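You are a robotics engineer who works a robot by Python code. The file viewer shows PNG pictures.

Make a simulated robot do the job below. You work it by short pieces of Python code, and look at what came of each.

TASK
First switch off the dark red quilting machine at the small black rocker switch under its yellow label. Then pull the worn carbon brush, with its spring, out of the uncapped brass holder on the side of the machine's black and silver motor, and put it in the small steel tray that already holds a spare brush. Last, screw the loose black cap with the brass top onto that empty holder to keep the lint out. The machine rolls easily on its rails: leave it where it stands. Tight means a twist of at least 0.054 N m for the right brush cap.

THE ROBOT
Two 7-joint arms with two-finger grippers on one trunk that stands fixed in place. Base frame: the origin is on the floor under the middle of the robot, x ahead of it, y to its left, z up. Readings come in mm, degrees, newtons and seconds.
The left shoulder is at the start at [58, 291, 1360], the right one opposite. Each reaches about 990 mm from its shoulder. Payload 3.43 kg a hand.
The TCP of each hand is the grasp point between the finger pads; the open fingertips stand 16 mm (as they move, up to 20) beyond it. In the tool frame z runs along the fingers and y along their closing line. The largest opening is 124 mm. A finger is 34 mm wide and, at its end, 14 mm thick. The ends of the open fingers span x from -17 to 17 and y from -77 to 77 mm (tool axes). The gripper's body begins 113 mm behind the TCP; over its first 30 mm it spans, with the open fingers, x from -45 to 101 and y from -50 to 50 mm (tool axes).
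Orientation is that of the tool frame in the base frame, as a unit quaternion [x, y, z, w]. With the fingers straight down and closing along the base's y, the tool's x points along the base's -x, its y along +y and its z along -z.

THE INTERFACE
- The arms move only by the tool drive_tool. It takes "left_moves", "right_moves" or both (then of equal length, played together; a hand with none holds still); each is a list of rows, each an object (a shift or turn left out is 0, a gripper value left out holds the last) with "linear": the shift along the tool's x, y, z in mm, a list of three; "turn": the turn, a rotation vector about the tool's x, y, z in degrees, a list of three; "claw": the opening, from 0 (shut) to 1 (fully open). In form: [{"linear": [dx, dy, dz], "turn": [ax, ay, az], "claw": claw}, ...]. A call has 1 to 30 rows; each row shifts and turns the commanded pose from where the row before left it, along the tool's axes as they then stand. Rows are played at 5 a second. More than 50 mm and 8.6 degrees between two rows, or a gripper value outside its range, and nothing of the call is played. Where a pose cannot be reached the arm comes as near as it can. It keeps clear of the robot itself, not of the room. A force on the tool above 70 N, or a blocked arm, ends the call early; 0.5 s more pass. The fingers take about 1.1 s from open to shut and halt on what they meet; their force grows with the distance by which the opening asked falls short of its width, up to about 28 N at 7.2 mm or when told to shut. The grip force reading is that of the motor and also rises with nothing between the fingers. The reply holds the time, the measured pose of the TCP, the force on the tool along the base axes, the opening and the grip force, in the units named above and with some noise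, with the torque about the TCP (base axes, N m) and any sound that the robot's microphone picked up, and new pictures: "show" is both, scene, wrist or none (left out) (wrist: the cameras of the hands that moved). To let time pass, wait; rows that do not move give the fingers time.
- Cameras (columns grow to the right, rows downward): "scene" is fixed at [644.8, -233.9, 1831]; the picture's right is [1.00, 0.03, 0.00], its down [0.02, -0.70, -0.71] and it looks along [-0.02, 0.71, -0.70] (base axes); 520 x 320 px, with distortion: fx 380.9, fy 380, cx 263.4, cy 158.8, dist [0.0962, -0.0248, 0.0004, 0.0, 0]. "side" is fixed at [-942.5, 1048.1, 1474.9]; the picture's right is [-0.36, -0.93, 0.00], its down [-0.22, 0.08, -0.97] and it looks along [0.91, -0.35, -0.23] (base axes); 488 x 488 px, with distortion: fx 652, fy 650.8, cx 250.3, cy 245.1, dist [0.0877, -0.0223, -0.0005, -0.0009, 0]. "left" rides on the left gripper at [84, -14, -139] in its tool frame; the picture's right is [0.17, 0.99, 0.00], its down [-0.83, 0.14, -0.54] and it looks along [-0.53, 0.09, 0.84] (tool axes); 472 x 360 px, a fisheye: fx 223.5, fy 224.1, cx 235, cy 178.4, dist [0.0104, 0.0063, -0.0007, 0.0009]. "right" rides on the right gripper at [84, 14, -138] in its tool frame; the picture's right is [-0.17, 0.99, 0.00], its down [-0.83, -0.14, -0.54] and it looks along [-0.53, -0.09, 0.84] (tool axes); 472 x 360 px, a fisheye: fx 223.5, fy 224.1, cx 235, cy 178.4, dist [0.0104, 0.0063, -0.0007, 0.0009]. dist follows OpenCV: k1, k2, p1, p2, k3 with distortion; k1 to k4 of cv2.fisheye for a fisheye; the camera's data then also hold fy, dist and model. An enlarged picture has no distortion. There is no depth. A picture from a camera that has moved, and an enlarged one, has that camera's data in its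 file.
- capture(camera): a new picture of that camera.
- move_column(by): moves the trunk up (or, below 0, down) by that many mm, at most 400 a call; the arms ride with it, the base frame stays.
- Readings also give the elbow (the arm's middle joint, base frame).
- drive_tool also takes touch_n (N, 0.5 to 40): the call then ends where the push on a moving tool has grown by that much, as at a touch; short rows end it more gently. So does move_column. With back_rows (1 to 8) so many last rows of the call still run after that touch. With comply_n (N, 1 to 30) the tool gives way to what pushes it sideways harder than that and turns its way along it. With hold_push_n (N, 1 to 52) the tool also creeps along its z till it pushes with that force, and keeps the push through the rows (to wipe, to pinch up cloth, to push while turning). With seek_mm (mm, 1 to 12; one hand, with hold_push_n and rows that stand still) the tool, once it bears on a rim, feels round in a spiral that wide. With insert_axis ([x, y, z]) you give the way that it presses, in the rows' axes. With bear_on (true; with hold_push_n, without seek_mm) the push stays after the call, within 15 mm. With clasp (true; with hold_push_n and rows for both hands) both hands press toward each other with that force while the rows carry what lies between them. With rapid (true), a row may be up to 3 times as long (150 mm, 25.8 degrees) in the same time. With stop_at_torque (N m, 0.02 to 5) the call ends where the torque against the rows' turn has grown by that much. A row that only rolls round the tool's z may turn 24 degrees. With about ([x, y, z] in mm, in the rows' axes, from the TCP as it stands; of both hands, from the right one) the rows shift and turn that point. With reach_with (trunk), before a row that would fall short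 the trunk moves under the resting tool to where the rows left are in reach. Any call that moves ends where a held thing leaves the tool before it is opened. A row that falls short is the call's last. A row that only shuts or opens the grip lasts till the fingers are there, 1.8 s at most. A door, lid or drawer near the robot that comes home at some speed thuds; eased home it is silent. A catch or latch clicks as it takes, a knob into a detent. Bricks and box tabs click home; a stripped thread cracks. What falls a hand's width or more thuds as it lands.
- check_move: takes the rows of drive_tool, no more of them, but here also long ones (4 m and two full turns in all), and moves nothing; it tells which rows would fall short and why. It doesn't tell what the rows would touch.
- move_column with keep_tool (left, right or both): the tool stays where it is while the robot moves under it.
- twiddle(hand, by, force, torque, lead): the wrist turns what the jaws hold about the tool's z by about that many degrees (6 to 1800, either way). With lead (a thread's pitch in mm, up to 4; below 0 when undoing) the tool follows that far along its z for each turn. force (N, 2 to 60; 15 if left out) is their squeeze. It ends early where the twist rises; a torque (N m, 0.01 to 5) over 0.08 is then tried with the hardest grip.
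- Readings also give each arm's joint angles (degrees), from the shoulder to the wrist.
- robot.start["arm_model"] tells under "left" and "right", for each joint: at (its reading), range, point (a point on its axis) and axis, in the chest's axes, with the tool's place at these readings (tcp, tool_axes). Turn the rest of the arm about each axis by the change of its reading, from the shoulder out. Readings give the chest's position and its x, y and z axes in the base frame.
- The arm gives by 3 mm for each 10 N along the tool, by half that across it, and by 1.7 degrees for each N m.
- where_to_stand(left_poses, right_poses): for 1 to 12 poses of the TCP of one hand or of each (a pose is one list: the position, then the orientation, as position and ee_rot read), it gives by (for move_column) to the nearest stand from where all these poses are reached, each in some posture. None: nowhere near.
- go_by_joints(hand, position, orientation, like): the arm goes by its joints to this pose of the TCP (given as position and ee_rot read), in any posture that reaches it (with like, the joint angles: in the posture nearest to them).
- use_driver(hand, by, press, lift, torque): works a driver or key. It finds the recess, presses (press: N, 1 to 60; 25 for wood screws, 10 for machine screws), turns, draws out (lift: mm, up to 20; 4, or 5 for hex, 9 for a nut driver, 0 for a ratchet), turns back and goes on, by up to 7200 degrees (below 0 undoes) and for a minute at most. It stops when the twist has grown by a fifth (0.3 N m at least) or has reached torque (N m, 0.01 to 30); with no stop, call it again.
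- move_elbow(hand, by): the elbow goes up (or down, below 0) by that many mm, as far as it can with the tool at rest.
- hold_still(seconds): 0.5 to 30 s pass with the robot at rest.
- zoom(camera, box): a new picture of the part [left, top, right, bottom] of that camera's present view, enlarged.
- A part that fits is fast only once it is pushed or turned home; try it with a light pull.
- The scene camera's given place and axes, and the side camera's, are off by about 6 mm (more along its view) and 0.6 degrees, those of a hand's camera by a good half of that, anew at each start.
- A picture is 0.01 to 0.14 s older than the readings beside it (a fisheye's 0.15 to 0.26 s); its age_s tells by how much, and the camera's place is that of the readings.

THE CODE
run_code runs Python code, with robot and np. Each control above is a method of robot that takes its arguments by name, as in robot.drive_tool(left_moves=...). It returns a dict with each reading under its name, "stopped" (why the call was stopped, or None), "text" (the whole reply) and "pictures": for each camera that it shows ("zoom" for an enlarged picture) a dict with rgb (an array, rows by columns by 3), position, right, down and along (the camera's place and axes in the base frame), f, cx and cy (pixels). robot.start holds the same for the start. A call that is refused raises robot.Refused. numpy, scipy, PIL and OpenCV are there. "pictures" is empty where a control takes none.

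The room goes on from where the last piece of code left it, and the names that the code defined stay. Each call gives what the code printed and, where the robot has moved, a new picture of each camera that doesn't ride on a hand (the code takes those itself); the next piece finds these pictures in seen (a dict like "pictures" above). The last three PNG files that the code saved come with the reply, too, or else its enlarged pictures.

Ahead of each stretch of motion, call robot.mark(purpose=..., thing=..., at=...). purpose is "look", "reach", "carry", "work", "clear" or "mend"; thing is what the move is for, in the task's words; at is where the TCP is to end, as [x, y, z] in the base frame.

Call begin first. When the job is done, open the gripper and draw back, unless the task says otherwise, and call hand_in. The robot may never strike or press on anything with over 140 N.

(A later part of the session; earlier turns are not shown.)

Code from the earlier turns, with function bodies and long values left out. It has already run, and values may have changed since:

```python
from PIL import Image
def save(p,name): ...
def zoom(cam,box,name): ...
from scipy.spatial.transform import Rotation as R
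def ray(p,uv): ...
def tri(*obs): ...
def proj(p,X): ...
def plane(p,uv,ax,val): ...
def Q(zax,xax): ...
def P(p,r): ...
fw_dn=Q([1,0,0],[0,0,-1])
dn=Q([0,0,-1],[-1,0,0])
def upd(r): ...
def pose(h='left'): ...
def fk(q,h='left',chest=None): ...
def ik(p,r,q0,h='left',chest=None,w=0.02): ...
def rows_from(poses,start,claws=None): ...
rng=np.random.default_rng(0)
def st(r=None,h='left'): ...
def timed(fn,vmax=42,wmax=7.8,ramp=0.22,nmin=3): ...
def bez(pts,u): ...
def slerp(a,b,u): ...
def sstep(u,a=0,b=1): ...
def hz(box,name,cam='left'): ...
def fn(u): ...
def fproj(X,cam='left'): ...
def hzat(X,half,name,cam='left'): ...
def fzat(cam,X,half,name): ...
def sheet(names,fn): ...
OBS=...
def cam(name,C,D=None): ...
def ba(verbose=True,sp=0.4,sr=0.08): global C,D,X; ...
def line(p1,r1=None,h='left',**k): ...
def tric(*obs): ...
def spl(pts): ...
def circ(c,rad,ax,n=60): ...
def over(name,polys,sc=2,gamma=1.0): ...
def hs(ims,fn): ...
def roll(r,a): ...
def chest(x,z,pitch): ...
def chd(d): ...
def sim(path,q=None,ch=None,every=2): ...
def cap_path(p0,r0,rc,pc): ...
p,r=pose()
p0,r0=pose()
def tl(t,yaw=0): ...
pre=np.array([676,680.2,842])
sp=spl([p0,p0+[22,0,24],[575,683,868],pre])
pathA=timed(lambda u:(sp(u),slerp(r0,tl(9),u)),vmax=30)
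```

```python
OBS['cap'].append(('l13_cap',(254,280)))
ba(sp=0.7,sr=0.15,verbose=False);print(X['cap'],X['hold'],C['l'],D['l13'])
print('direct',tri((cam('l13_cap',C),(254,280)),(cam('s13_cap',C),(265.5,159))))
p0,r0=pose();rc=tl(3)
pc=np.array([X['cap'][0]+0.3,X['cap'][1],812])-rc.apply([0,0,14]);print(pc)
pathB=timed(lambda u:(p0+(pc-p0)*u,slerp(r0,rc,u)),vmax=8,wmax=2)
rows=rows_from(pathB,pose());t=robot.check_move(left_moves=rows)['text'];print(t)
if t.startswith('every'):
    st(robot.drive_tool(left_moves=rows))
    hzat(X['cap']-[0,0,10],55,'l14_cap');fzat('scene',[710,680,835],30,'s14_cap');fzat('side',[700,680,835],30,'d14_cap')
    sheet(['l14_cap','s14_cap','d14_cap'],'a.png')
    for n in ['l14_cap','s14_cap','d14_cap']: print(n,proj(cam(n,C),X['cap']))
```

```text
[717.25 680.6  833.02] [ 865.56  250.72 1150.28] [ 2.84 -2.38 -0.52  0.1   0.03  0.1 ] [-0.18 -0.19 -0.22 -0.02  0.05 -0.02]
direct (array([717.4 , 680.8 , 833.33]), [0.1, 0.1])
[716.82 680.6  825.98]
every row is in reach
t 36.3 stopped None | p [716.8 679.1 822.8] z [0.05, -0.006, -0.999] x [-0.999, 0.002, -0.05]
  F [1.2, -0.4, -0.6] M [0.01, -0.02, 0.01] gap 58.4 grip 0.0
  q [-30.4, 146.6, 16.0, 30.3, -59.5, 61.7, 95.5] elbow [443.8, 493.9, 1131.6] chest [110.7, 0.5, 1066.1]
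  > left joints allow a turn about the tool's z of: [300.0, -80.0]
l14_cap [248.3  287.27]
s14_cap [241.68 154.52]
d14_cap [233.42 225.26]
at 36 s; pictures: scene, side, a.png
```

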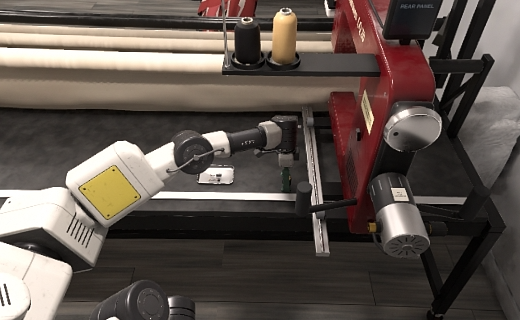

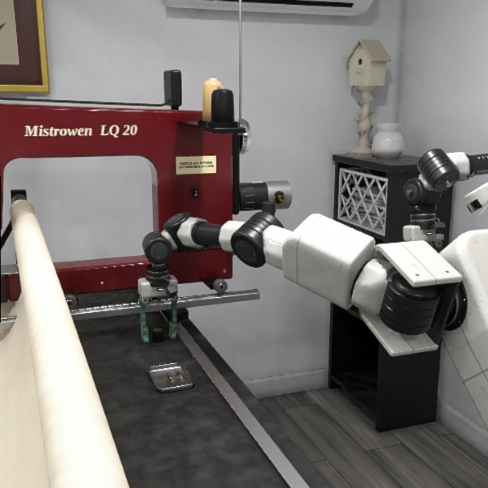

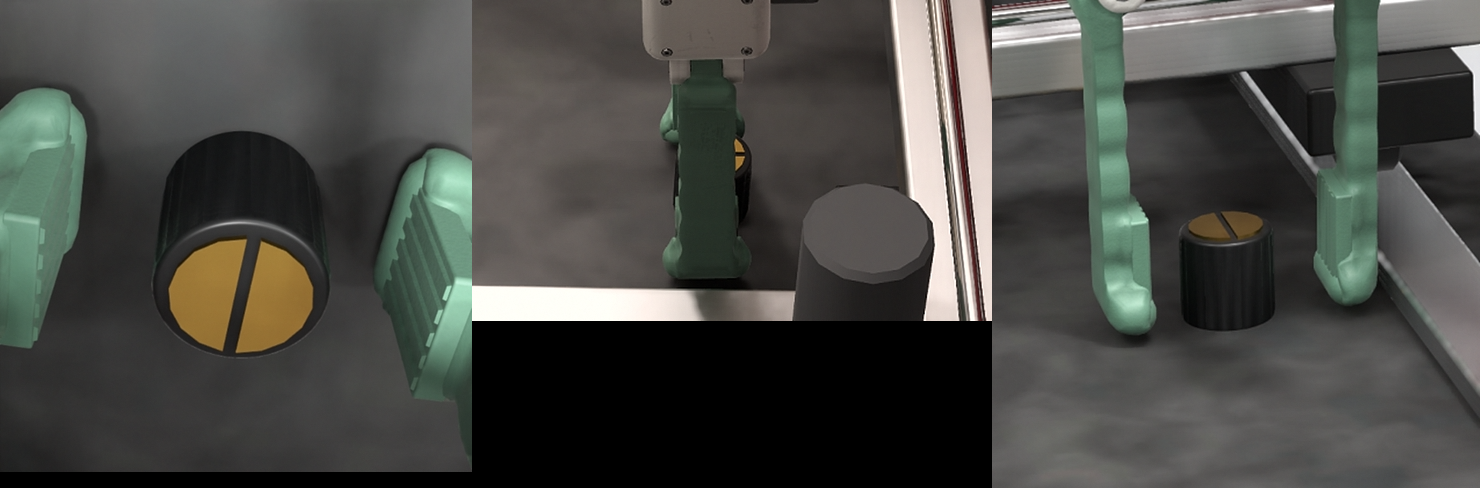

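```python
p,r=pose();ct=X['cap']
pl=[circ(ct,12.5,[0,0,1]),circ(ct-[0,0,2],16,[0,0,1]),circ(ct-[0,0,31],16,[0,0,1])]
for s in (-1,1):
    pl.append([p+r.apply(v) for v in [[-17,s*36,8],[-17,s*36,20],[17,s*36,20],[17,s*36,8]]])
    pl.append([p+r.apply(v) for v in [[0,s*43,20],[0,s*45,-100],[0,s*50,-113],[0,s*50,-150]]])
hs([over('s14_cap',pl,3,0.55)[:,450:1000],over('l14_cap',pl,2,0.6)],'a.png')
```

```text
at 36 s; pictures: a.png
```

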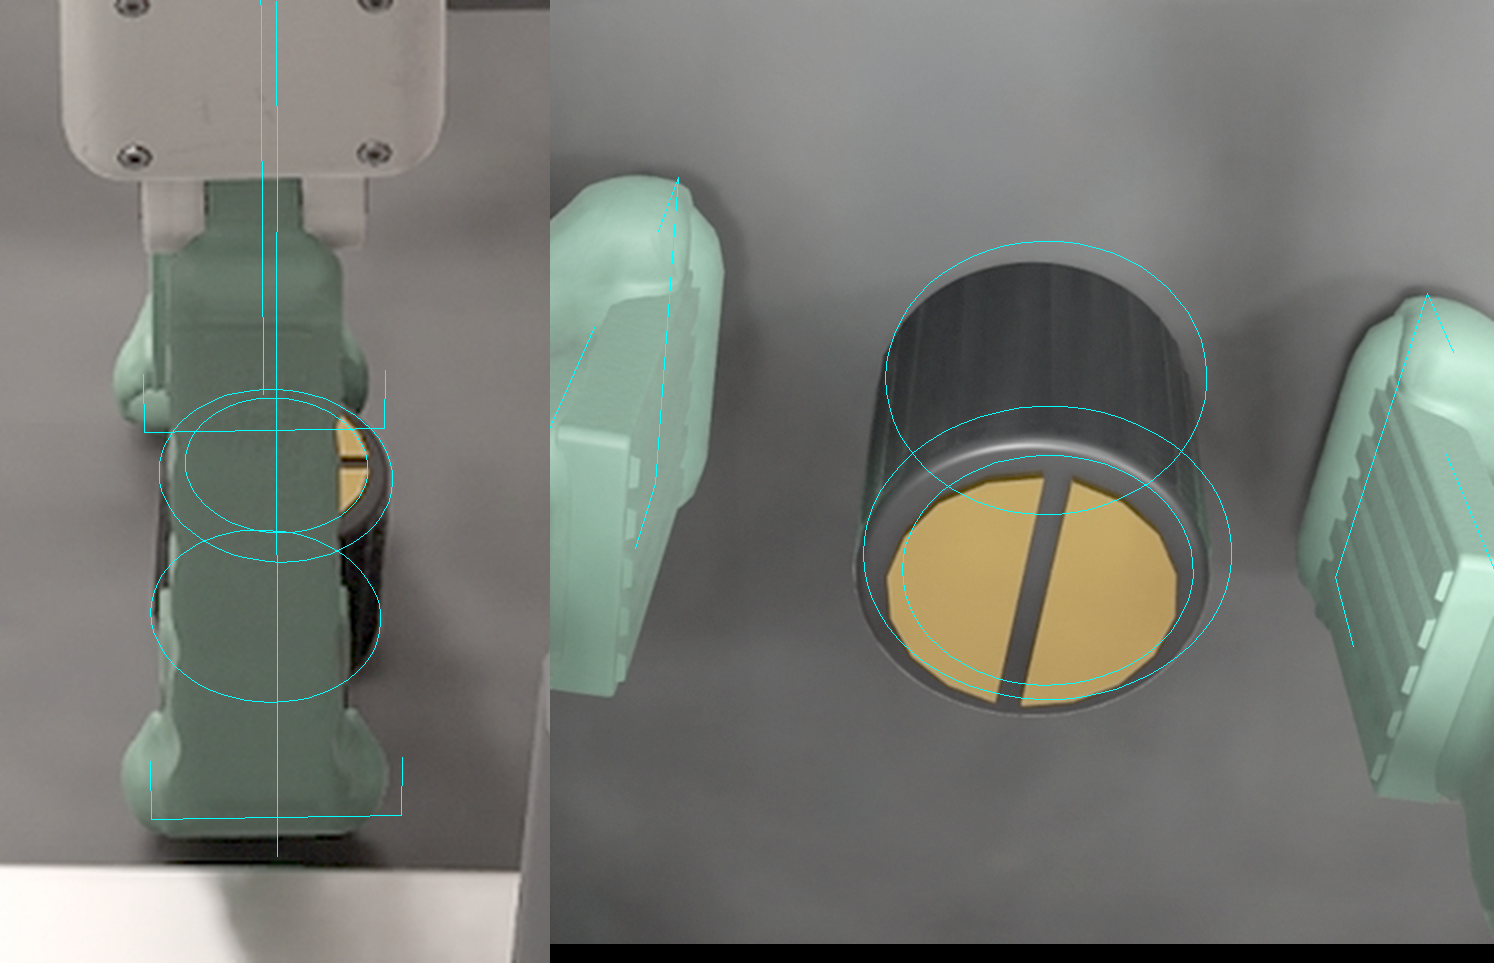

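```python
p0,r0=pose();rc=R.from_euler('y',-0.8,degrees=True)*r0
pc=p0+[2.7,0.5,3.3]
rows=rows_from([(p0+(pc-p0)*u,slerp(r0,rc,u)) for u in (0.5,1)],pose(),[0.40,0.34]);t=robot.check_move(left_moves=rows)['text'];print(t)
robot.mark(purpose='reach',thing='loose black cap with the brass top',at=pc.tolist())
st(robot.drive_tool(left_moves=rows))
fzat('scene',[710,680,835],30,'s15_cap');fzat('side',[700,680,835],30,'d15_cap');hzat(X['cap']-[0,0,10],55,'l15_cap')
p,r=pose()
pl=[circ(ct,12.5,[0,0,1]),circ(ct-[0,0,2],16,[0,0,1]),circ(ct-[0,0,31],16,[0,0,1])]
for s in (-1,1):
    pl.append([p+r.apply(v) for v in [[-17,s*28,8],[-17,s*28,20],[17,s*28,20],[17,s*28,8]]])
hs([over('s15_cap',pl,3,0.55)[:,450:1000],over('l15_cap',pl,2,0.6),over('d15_cap',pl,2,0.6)[:,200:750]],'a.png')
```

```text
every row is in reach
t 36.9 stopped None | p [719.3 679.7 828.5] z [0.068, -0.004, -0.998] x [-0.998, 0.002, -0.068]
  F [0.1, -0.5, 0.1] M [0.01, 0.02, 0.0] gap 42.4 grip 0.1
  q [-30.2, 146.6, 16.1, 29.9, -59.3, 61.7, 95.6] elbow [443.5, 497.1, 1131.9] chest [110.5, 0.5, 1066.2]
  > left joints allow a turn about the tool's z of: [300.0, -80.0]
at 37 s; pictures: scene, side
```

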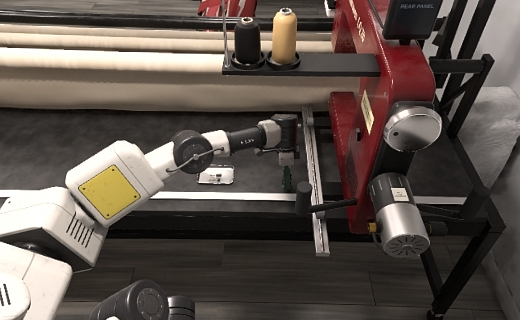

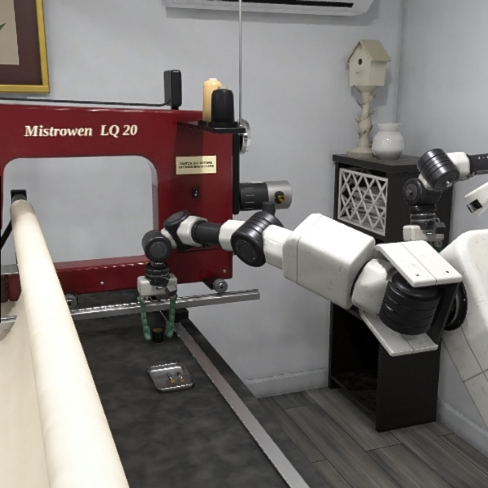

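View /workdir/runs/start0/a.png

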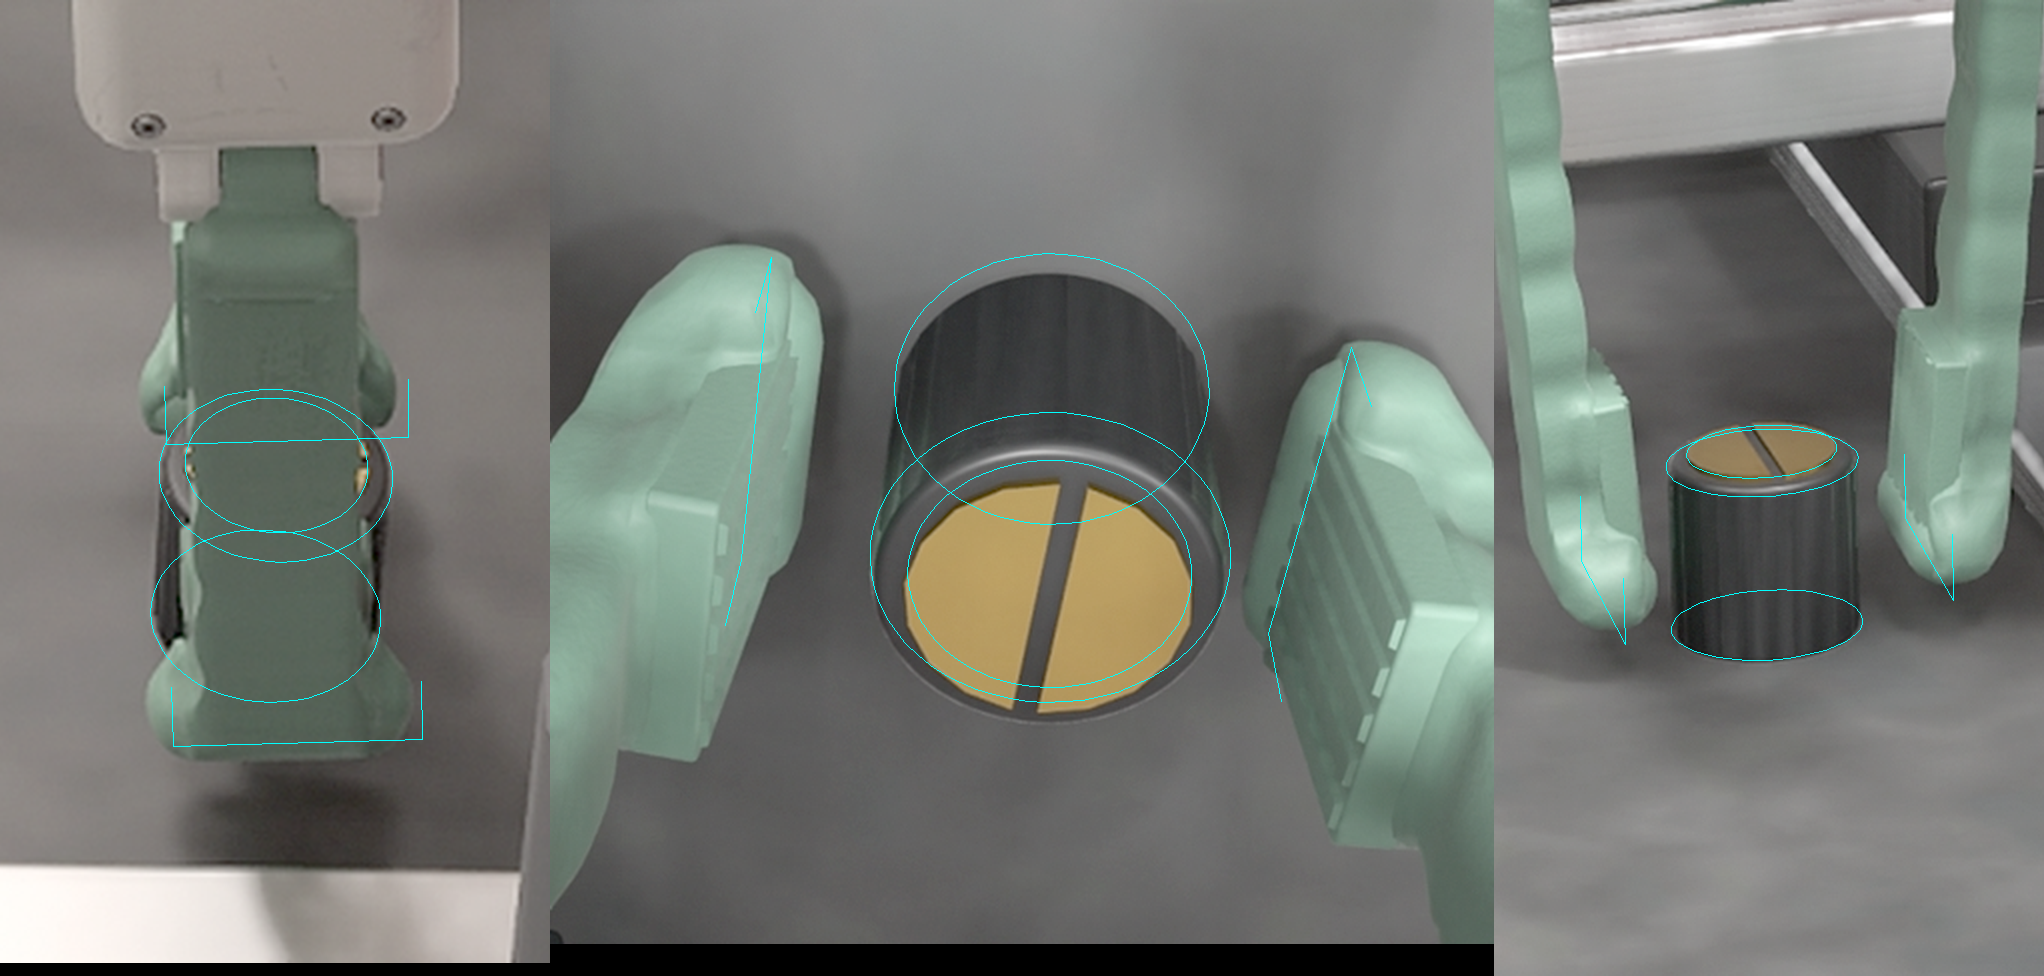

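```python
st(robot.drive_tool(left_moves=[{'claw':0.16}]))
fzat('scene',[710,680,835],30,'s16_cap');fzat('side',[700,680,835],30,'d16_cap');hzat(X['cap']-[0,0,10],55,'l16_cap')
G=pose()
hs([over('s16_cap',[],3,0.55)[:,450:1000],over('l16_cap',[],2,0.6),over('d16_cap',[],2,0.6)[:,200:750]],'c16.png')
```

```text
t 37.7 stopped None | p [719.5 679.7 828.4] z [0.068, -0.002, -0.998] x [-0.998, 0.002, -0.068]
  F [0.5, -0.7, -0.3] M [-0.02, -0.01, -0.01] gap 29.8 grip 26.5
  q [-30.2, 146.6, 16.2, 29.9, -59.3, 61.7, 95.6] elbow [443.5, 497.1, 1131.9] chest [110.6, 0.6, 1066.1]
  > left joints allow a turn about the tool's z of: [300.0, -80.0]
at 38 s; pictures: scene, side
```

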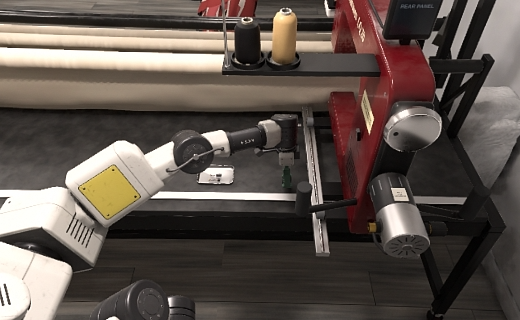

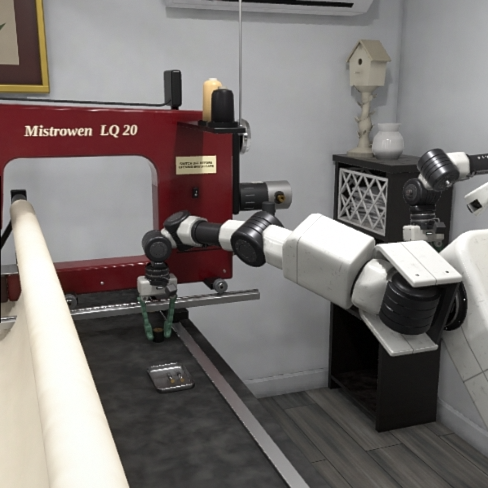

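View /workdir/runs/start0/c16.png

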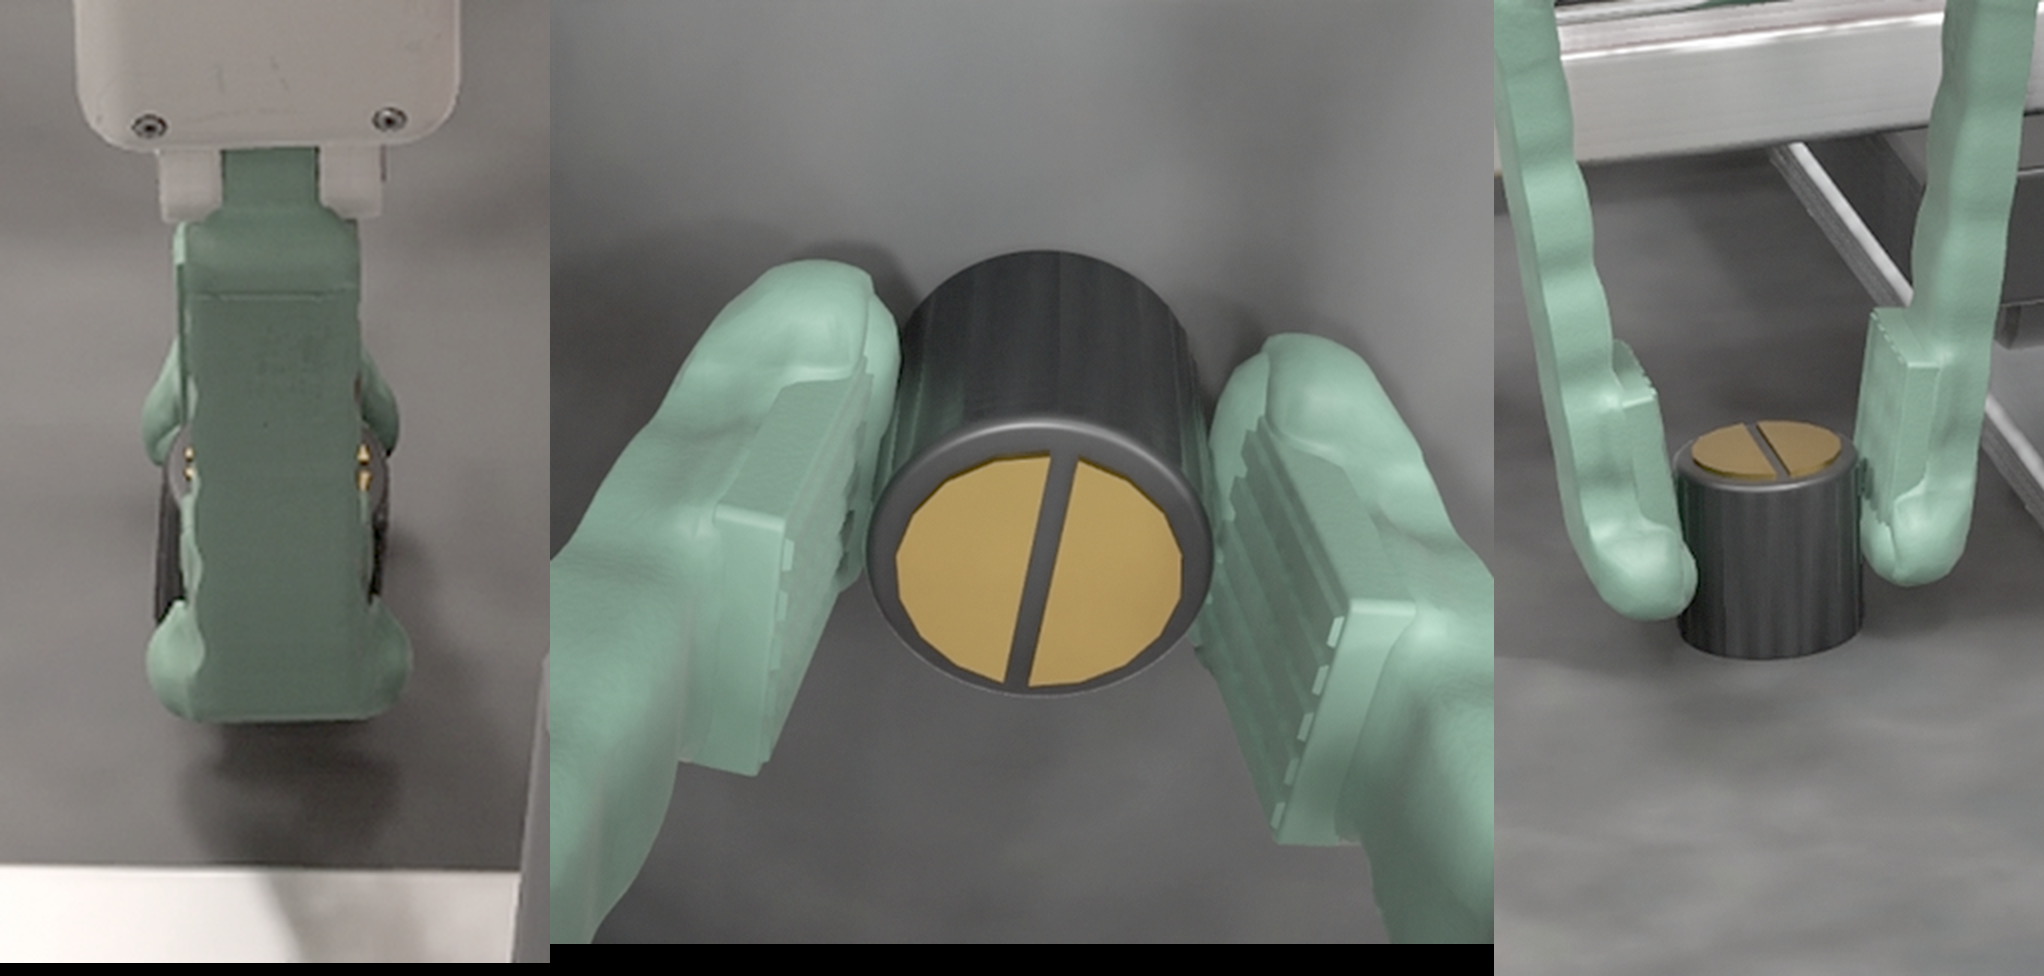

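```python
CA=G[1].inv().apply([0,0,-1]);CM=np.array([1.4,0,26.3]);print(CA)
Rc=R.align_vectors([CA],[[0,0,1]])[0]     # cap frame in the tool frame
def capto(mouth,a):
    r=roll(fw_dn,a)*Rc.inv();return np.array(mouth,float)-r.apply(CM),r
H=np.array([865.5,250.7,1151.3])
p0,r0=pose()
for a0 in (-50,):
    pe,re=capto(H-[30,0,0],a0);rm=capto(H,0)[1]
    sp=spl([p0,p0+[-8,-2,22],[690,650,920],[690,570,1065],[718,455,1190],[748,351,1222],[775,282,1200],pe])
    def fn(u):
        r=slerp(r0,rm,np.sin(np.clip(u/0.68,0,1)*np.pi/2)*0.5+0.5*(1-(1-np.clip(u/0.68,0,1))**2))
        return sp(u),R.from_rotvec([np.radians(a0)*sstep(u,0.5,1.0),0,0])*r
    path=timed(fn,vmax=38,wmax=7.5)
    q=sim(path,every=1);rows=rows_from(path,pose());print(len(rows),robot.check_move(left_moves=rows)['text'])
    q=sim([capto(H+[d,0,0],a0) for d in (-20,-10,0,10)],q)
```

```text
[0.07 0.   1.  ]
   [719. 680. 830.] wr [ 700.  680. 1074.] el [ 438.  502. 1140.] [-29. 145.  19.  32. -61.  58.  95.] 0.0
   [717. 679. 835.] wr [ 690.  680. 1079.] el [ 423.  516. 1155.] [-25. 142.  23.  37. -62.  52.  95.] 0.0
   [714. 679. 843.] wr [ 675.  679. 1085.] el [ 397.  539. 1172.] [-21. 138.  27.  46. -62.  44.  96.] 0.0
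   [710. 677. 855.] wr [ 653.  678. 1093.] el [ 364.  565. 1185.] [-15. 132.  31.  55. -60.  36.  99.] 0.0
   [704. 673. 870.] wr [ 626.  674. 1102.] el [ 323.  593. 1191.] [ -8. 126.  33.  65. -59.  28. 102.] 0.0
   [697. 665. 888.] wr [ 593.  666. 1110.] el [ 279.  620. 1186.] [ -1. 119.  34.  75. -58.  19. 104.] 0.0
   [691. 655. 909.] wr [ 560.  656. 1116.] el [ 238.  643. 1168.] [  6. 111.  35.  84. -58.  11. 105.] 0.0
   [690. 645. 931.] wr [ 534.  645. 1120.] el [ 208.  658. 1145.] [ 11. 105.  37.  91. -57.   5. 105.] 0.0
   [690. 633. 955.] wr [ 511.  634. 1123.] el [ 185.  668. 1118.] [ 15. 100.  39.  97. -56.  -1. 105.] 0.0
   [690. 621. 980.] wr [ 492.  621. 1124.] el [ 168.  674. 1090.] [ 17.  94.  41. 103. -54.  -6. 105.] 0.0
   [ 690.  606. 1007.] wr [ 475.  607. 1125.] el [ 156.  676. 1065.] [ 19.  90.  43. 108. -52. -11. 104.] 0.0
   [ 690.  589. 1037.] wr [ 462.  589. 1126.] el [ 148.  677. 1046.] [ 20.  87.  44. 113. -48. -16. 103.] 0.0
   [ 690.  569. 1067.] wr [ 453.  569. 1128.] el [ 144.  677. 1035.] [ 21.  85.  44. 117. -43. -20. 103.] 0.0
   [ 692.  548. 1097.] wr [ 450.  548. 1133.] el [ 145.  677. 1038.] [ 21.  86.  44. 120. -37. -24. 103.] 0.0
   [ 697.  526. 1126.] wr [ 453.  526. 1143.] el [ 152.  677. 1056.] [ 21.  88.  43. 122. -31. -28. 104.] 0.0
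   [ 704.  502. 1153.] wr [ 459.  503. 1155.] el [ 163.  675. 1083.] [ 20.  93.  42. 123. -26. -31. 107.] 0.0
   [ 712.  476. 1177.] wr [ 467.  475. 1168.] el [ 178.  669. 1116.] [ 18.  98.  43. 124. -22. -36. 114.] 0.0
   [ 721.  445. 1195.] wr [ 476.  443. 1179.] el [ 198.  657. 1154.] [ 15. 105.  44. 124. -21. -40. 126.] 0.0
   [ 730.  412. 1209.] wr [ 485.  408. 1193.] el [ 221.  639. 1193.] [ 14. 112.  46. 124. -25. -44. 141.] 0.0
   [ 739.  379. 1219.] wr [ 495.  373. 1203.] el [ 245.  614. 1228.] [ 12. 120.  49. 123. -30. -47. 157.] 0.0
   [ 749.  347. 1222.] wr [ 505.  339. 1208.] el [ 274.  591. 1247.] [  7. 125.  55. 122. -37. -50. 172.] 0.0
   [ 760.  314. 1215.] wr [ 516.  304. 1202.] el [ 362.  584. 1141.] [-31. 126. 105. 120. -59. -58. 172.] 0.1
   [ 772.  286. 1203.] wr [ 528.  275. 1190.] el [ 410.  551. 1086.] [-47. 134. 124. 118. -66. -65. 172.] 0.0
   [ 785.  269. 1187.] wr [ 541.  257. 1176.] el [ 420.  541. 1077.] [-48. 136. 122. 116. -60. -68. 171.] 0.0
   [ 796.  259. 1172.] wr [ 551.  247. 1161.] el [ 421.  539. 1073.] [-49. 136. 117. 115. -52. -69. 168.] 0.0
   [ 803.  254. 1161.] wr [ 559.  241. 1150.] el [ 420.  541. 1074.] [-48. 135. 113. 115. -45. -70. 165.] 0.0
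   [ 808.  251. 1153.] wr [ 563.  239. 1142.] el [ 419.  542. 1076.] [-47. 135. 110. 114. -40. -70. 163.] 0.0
   [ 809.  250. 1151.] wr [ 565.  238. 1140.] el [ 419.  542. 1076.] [-47. 135. 109. 114. -38. -70. 162.] 0.0
28 every row is in reach
   [ 819.  250. 1151.] wr [ 575.  238. 1140.] el [ 419.  541. 1081.] [-46. 135. 106. 113. -34. -69. 160.] 0.0
   [ 839.  250. 1151.] wr [ 595.  238. 1140.] el [ 422.  537. 1088.] [-44. 136. 102. 109. -28. -66. 156.] 0.0
   [ 849.  250. 1151.] wr [ 605.  238. 1140.] el [ 424.  534. 1091.] [-44. 136. 101. 107. -25. -65. 155.] 0.0
at 38 s; pictures: scene, side
```

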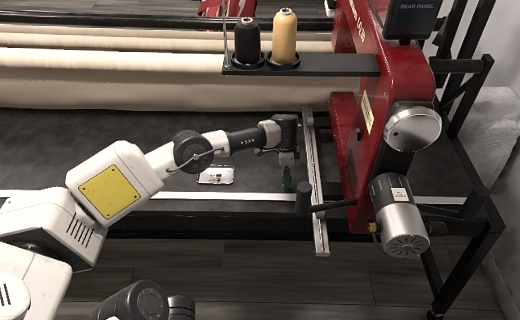

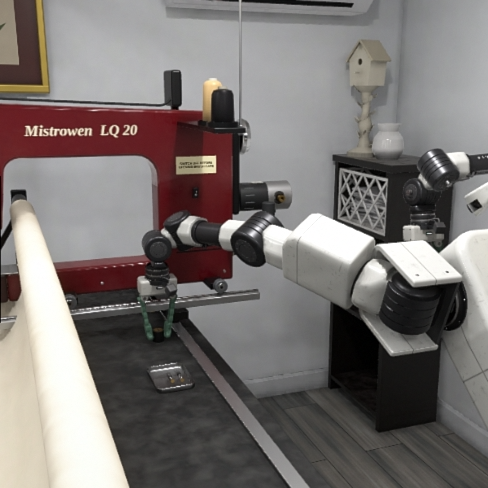

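```python
a0=155
pe,re=capto(H-[26,0,0],a0)
sp=spl([p0,p0+[-8,-2,22],[690,650,920],[692,570,1065],[720,455,1188],[752,351,1222],[780,282,1200],pe])
def fn(u):
    w=np.clip(u/0.72,0,1);w=0.45*w+0.55*(1-(1-w)**2)
    b=np.clip((u-0.08)/0.92,0,1);b=(np.sqrt(b*b+0.04)-0.2)/(np.sqrt(1.04)-0.2)
    return sp(u),roll(slerp(r0*Rc,fw_dn,w),a0*b)*Rc.inv()
path=timed(fn,vmax=44,wmax=8.3,ramp=0.17)
q=sim(path,every=1);rows=rows_from(path,pose());print(len(rows),max(np.linalg.norm(r['turn']) for r in rows),robot.check_move(left_moves=rows)['text'])
def hand_pts(p,r):
    pts=[[x,y,z] for x in(-45,0,45) for y in(-55,0,55) for z in(-105,-150,-200)]+[[x,y,z] for x in(60,85,110) for y in(-38,10) for z in(-113,-140,-175)]+[[x,y*s,z] for x in(-18,18) for s in(-1,0,1) for y,z in((32,22),(38,-20),(44,-60),(50,-95))]
    return p+r.apply(pts)
def segd(P_,a,b):
    a=np.array(a,float);b=np.array(b,float);t=np.clip((P_-a)@(b-a)/((b-a)@(b-a)),0,1);return np.linalg.norm(P_-a-np.outer(t,b-a),axis=1)
def boxd(P_,lo,hi): return np.linalg.norm(np.maximum(0,np.maximum(np.array(lo)-P_,P_-np.array(hi))),axis=1)
def clear(p,r):
    h=hand_pts(p,r)
    return round(boxd(h,[716,333,1070],[752,369,1165]).min()),round(min(segd(h,[734,351,1070],[740,390,1030]).min(),segd(h,[740,390,1030],[887,420,1030]).min())-10),round(boxd(h,[545,485,1368],[890,572,1385]).min())
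print([clear(*x) for x in path])
tp=[capto(H+[8,0,0],a) for a in range(155,320,20)];sim(tp,q,every=1);print([clear(*x) for x in tp])
```

```text
[718. 680. 831.] wr [ 698.  680. 1075.] el [ 436.  504. 1143.] [-28. 145.  19.  33. -61.  57.  95.] 0.0
   [715. 679. 839.] wr [ 685.  680. 1082.] el [ 415.  523. 1163.] [-24. 141.  24.  40. -62.  49.  95.] 0.0
   [711. 677. 853.] wr [ 663.  678. 1093.] el [ 380.  552. 1183.] [-17. 135.  29.  51. -61.  40.  98.] 0.0
   [703. 672. 872.] wr [ 633.  673. 1107.] el [ 334.  584. 1196.] [ -9. 128.  31.  62. -60.  31. 101.] 0.0
   [694. 661. 897.] wr [ 595.  662. 1121.] el [ 282.  615. 1195.] [ -0. 120.  33.  75. -60.  21. 104.] 0.0
   [690. 648. 925.] wr [ 562.  649. 1134.] el [ 241.  637. 1182.] [  7. 114.  34.  84. -59.  13. 103.] 0.0
   [690. 635. 952.] wr [ 538.  638. 1144.] el [ 213.  651. 1165.] [ 13. 108.  35.  91. -58.   8. 100.] 0.0
   [690. 622. 978.] wr [ 518.  626. 1152.] el [ 194.  660. 1148.] [ 17. 104.  36.  96. -58.   3.  96.] 0.0
   [ 691.  609. 1003.] wr [ 502.  614. 1160.] el [ 180.  666. 1131.] [ 21. 101.  38. 100. -57.  -1.  91.] 0.0
   [ 691.  595. 1026.] wr [ 490.  602. 1166.] el [ 172.  670. 1118.] [ 23.  98.  39. 104. -56.  -4.  86.] 0.0
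   [ 692.  581. 1049.] wr [ 479.  590. 1171.] el [ 166.  672. 1107.] [ 25.  96.  40. 107. -54.  -7.  80.] 0.0
   [ 692.  566. 1070.] wr [ 471.  577. 1176.] el [ 163.  673. 1101.] [ 26.  95.  41. 110. -52.  -9.  74.] 0.0
   [ 694.  551. 1092.] wr [ 466.  563. 1181.] el [ 162.  673. 1100.] [ 27.  95.  41. 113. -50. -12.  69.] 0.0
   [ 698.  534. 1114.] wr [ 465.  548. 1188.] el [ 163.  672. 1105.] [ 27.  96.  41. 115. -47. -14.  63.] 0.0
   [ 702.  517. 1135.] wr [ 465.  531. 1195.] el [ 166.  670. 1116.] [ 26.  97.  41. 116. -43. -16.  57.] 0.0
   [ 707.  499. 1155.] wr [ 468.  514. 1202.] el [ 171.  667. 1130.] [ 26. 100.  41. 118. -40. -19.  52.] 0.0
   [ 713.  479. 1172.] wr [ 471.  495. 1208.] el [ 177.  663. 1146.] [ 25. 102.  41. 119. -36. -21.  46.] 0.0
   [ 719.  459. 1186.] wr [ 476.  475. 1211.] el [ 185.  657. 1163.] [ 23. 105.  41. 120. -33. -25.  41.] 0.0
   [ 725.  437. 1197.] wr [ 481.  453. 1212.] el [ 195.  649. 1181.] [ 22. 109.  41. 120. -30. -28.  35.] 0.0
   [ 732.  412. 1208.] wr [ 488.  428. 1215.] el [ 208.  637. 1204.] [ 20. 113.  42. 121. -27. -32.  30.] 0.0
   [ 740.  385. 1217.] wr [ 496.  402. 1221.] el [ 223.  620. 1232.] [ 19. 118.  42. 121. -27. -34.  27.] 0.0
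   [ 749.  359. 1222.] wr [ 505.  374. 1228.] el [ 238.  597. 1261.] [ 18. 124.  42. 120. -28. -36.  25.] 0.0
   [ 758.  332. 1220.] wr [ 514.  347. 1228.] el [ 254.  572. 1285.] [ 16. 130.  43. 119. -29. -37.  22.] 0.0
   [ 768.  305. 1212.] wr [ 524.  318. 1222.] el [ 273.  545. 1305.] [ 15. 136.  43. 118. -30. -39.  20.] 0.0
   [ 779.  283. 1201.] wr [ 535.  295. 1213.] el [ 291.  518. 1319.] [ 13. 141.  42. 117. -31. -41.  16.] 0.0
   [ 790.  269. 1187.] wr [ 546.  279. 1201.] el [ 306.  497. 1326.] [ 11. 145.  41. 116. -31. -43.  12.] 0.0
   [ 800.  260. 1173.] wr [ 556.  268. 1188.] el [ 320.  484. 1326.] [  9. 147.  41. 115. -30. -44.   8.] 0.0
   [ 807.  254. 1162.] wr [ 563.  262. 1176.] el [ 334.  483. 1316.] [  6. 147.  43. 114. -31. -46.   4.] 0.0
   [ 812.  252. 1154.] wr [ 567.  259. 1169.] el [ 342.  482. 1310.] [  4. 147.  44. 113. -31. -47.   1.] 0.0
   [ 813.  251. 1152.] wr [ 569.  258. 1167.] el [ 344.  482. 1308.] [  4. 147.  44. 113. -31. -47.  -0.] 0.0
30 8.075341346073097 every row is in reach
[(258, 219, 338), (257, 221, 329), (254, 222, 314), (250, 220, 295), (241, 212, 272), (229, 203, 251), (216, 197, 235), (206, 192, 221), (198, 178, 206), (190, 161, 187), (177, 147, 167), (161, 135, 151), (145, 126, 138), (130, 120, 127), (114, 117, 117), (98, 116, 109), (82, 114, 105), (65, 109, 110), (47, 105, 106), (28, 103, 98), (14, 101, 100), (15, 101, 94), (14, 100, 95), (16, 97, 116), (21, 93, 140), (21, 87, 155), (21, 78, 171), (21, 72, 183), (17, 68, 190), (16, 66, 192)]
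   [ 847.  251. 1152.] wr [ 603.  258. 1167.] el [ 365.  481. 1290.] [ -1. 147.  47. 106. -28. -45.  -6.] 0.0
   [ 847.  251. 1152.] wr [ 603.  252. 1168.] el [ 370.  481. 1285.] [ -3. 147.  50. 106. -32. -46. -25.] 0.0
   [ 847.  251. 1152.] wr [ 603.  246. 1168.] el [ 376.  480. 1280.] [ -4. 147.  53. 106. -36. -47. -44.] 0.0
   [ 847.  250. 1152.] wr [ 603.  241. 1165.] el [ 382.  479. 1273.] [ -6. 147.  55. 105. -39. -49. -63.] 0.0
   [ 847.  250. 1151.] wr [ 603.  237. 1161.] el [ 387.  479. 1268.] [ -7. 147.  57. 105. -40. -51. -83.] 0.0
   [ 847.  250. 1151.] wr [ 603.  234. 1155.] el [ 390.  478. 1264.] [  -8.  147.   57.  106.  -40.  -54. -103.] 0.0
   [ 847.  250. 1151.] wr [ 603.  234. 1149.] el [ 391.  479. 1263.] [  -8.  147.   57.  106.  -38.  -56. -124.] 0.0
   [ 847.  250. 1151.] wr [ 603.  236. 1144.] el [ 389.  479. 1264.] [  -8.  147.   55.  107.  -35.  -57. -145.] 0.0
   [ 847.  250. 1151.] wr [ 603.  239. 1139.] el [ 386.  480. 1267.] [  -7.  147.   52.  107.  -30.  -57. -167.] 0.0
[(15, 61, 192), (27, 53, 211), (20, 61, 245), (16, 79, 262), (23, 82, 259), (44, 71, 253), (40, 56, 257), (25, 54, 270), (17, 67, 282)]
at 38 s; pictures: scene, side
```

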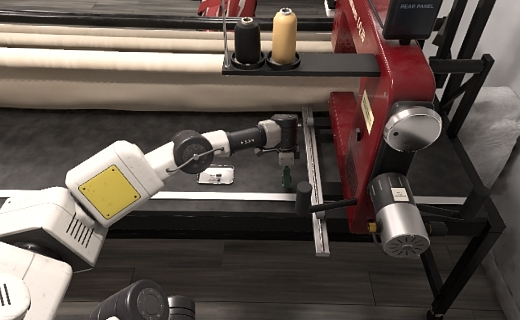

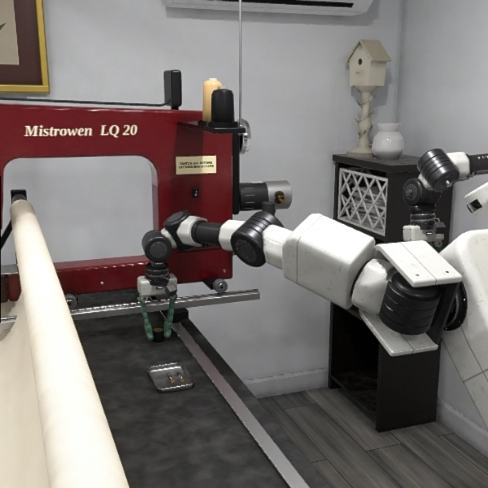

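```python
sp=spl([p0,p0+[-8,-2,22],[690,650,920],[692,570,1072],[720,455,1203],[752,351,1238],[780,278,1208],pe])
path=timed(fn,vmax=46,wmax=8.4,ramp=0.17)
rows=rows_from(path,pose());t=robot.check_move(left_moves=rows)['text'];print(len(rows),t,np.min([clear(*x) for x in path[:-3]],axis=0))
robot.mark(purpose='carry',thing='black cap, to the empty brass holder',at=capto(H+[3,0,0],a0)[0].tolist())
assert t.startswith('every')
st(robot.drive_tool(left_moves=rows));print(pe,re.apply([0,0,1]))
fzat('scene',[845,251,1149],35,'s17_h');fzat('side',[845,251,1149],30,'d17_h');hzat(H-[25,0,0],55,'l17_h')
sheet(['l17_h','s17_h','d17_h'],'a.png')
```

```text
29 every row is in reach [23 82 82]
t 44.0 stopped None | p [ 812.1  249.5 1149. ] z [0.997, -0.029, -0.065] x [0.071, 0.424, 0.903]
  F [-0.7, 0.1, 0.6] M [0.01, -0.03, 0.01] gap 29.8 grip 26.9
  q [-6.0, 140.0, 59.7, 112.8, -38.3, -49.3, -8.1] elbow [360.0, 517.9, 1256.8] chest [111.3, 0.5, 1063.3]
  > left joints allow a turn about the tool's z of: [170.0, -220.0]
[ 813.17  250.82 1151.68] [ 1.   -0.03 -0.06]
at 44 s; pictures: scene, side, a.png
```

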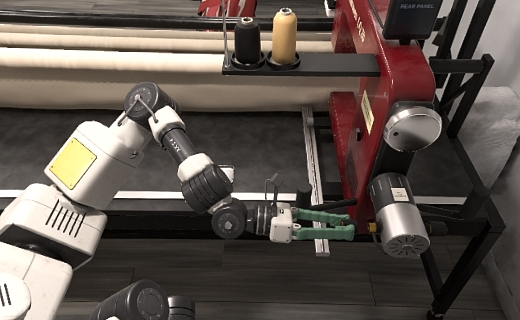

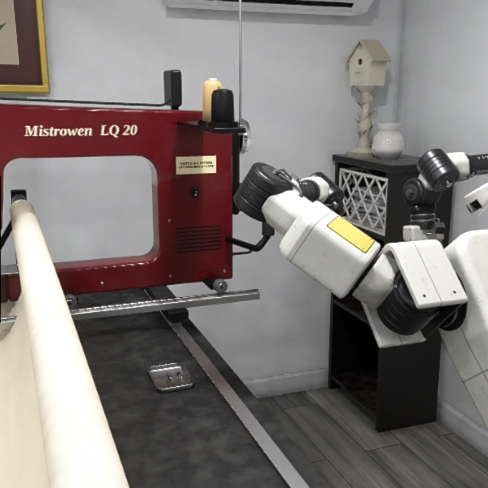

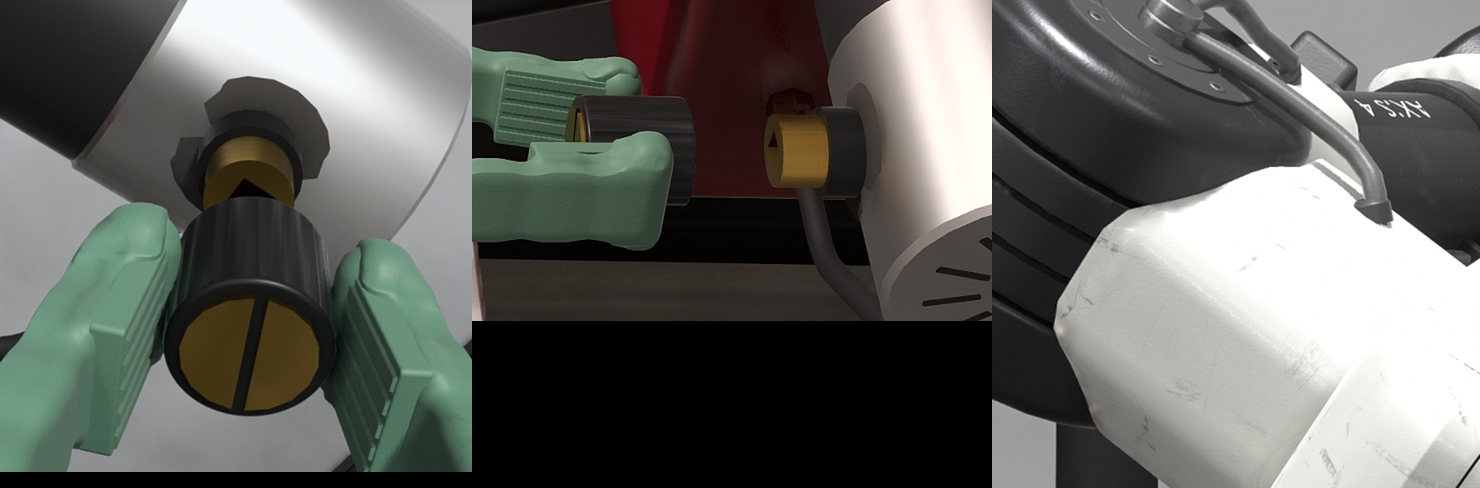

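```python
hzat(H-[18,0,0],42,'l17_z');fzat('scene',[850,251,1149],28,'s17_z')
p,r=pose()
def models(hc,mouth,ax):
    ax=np.array(ax)/np.linalg.norm(ax)
    return [circ(hc,10.5,[1,0,0]),circ(hc+[13,0,0],10.5,[1,0,0]),circ(hc+[13,0,0],13,[1,0,0]),circ(mouth,16,ax),circ(mouth-ax*28.5,16,ax),circ(mouth-ax*31,12.5,ax)]
pl=models(H,p+r.apply(CM),r.apply(CA))
Image.fromarray(over('l17_z',pl,2,0.55)).save('o1.png');Image.fromarray(over('s17_z',pl,3,0.5)).save('o2.png')
Image.fromarray(over('l17_z',[],3,0.55)[:,300:1150]).save('o3.png')
```

```text
at 44 s; pictures: o1.png, o2.png, o3.png
```

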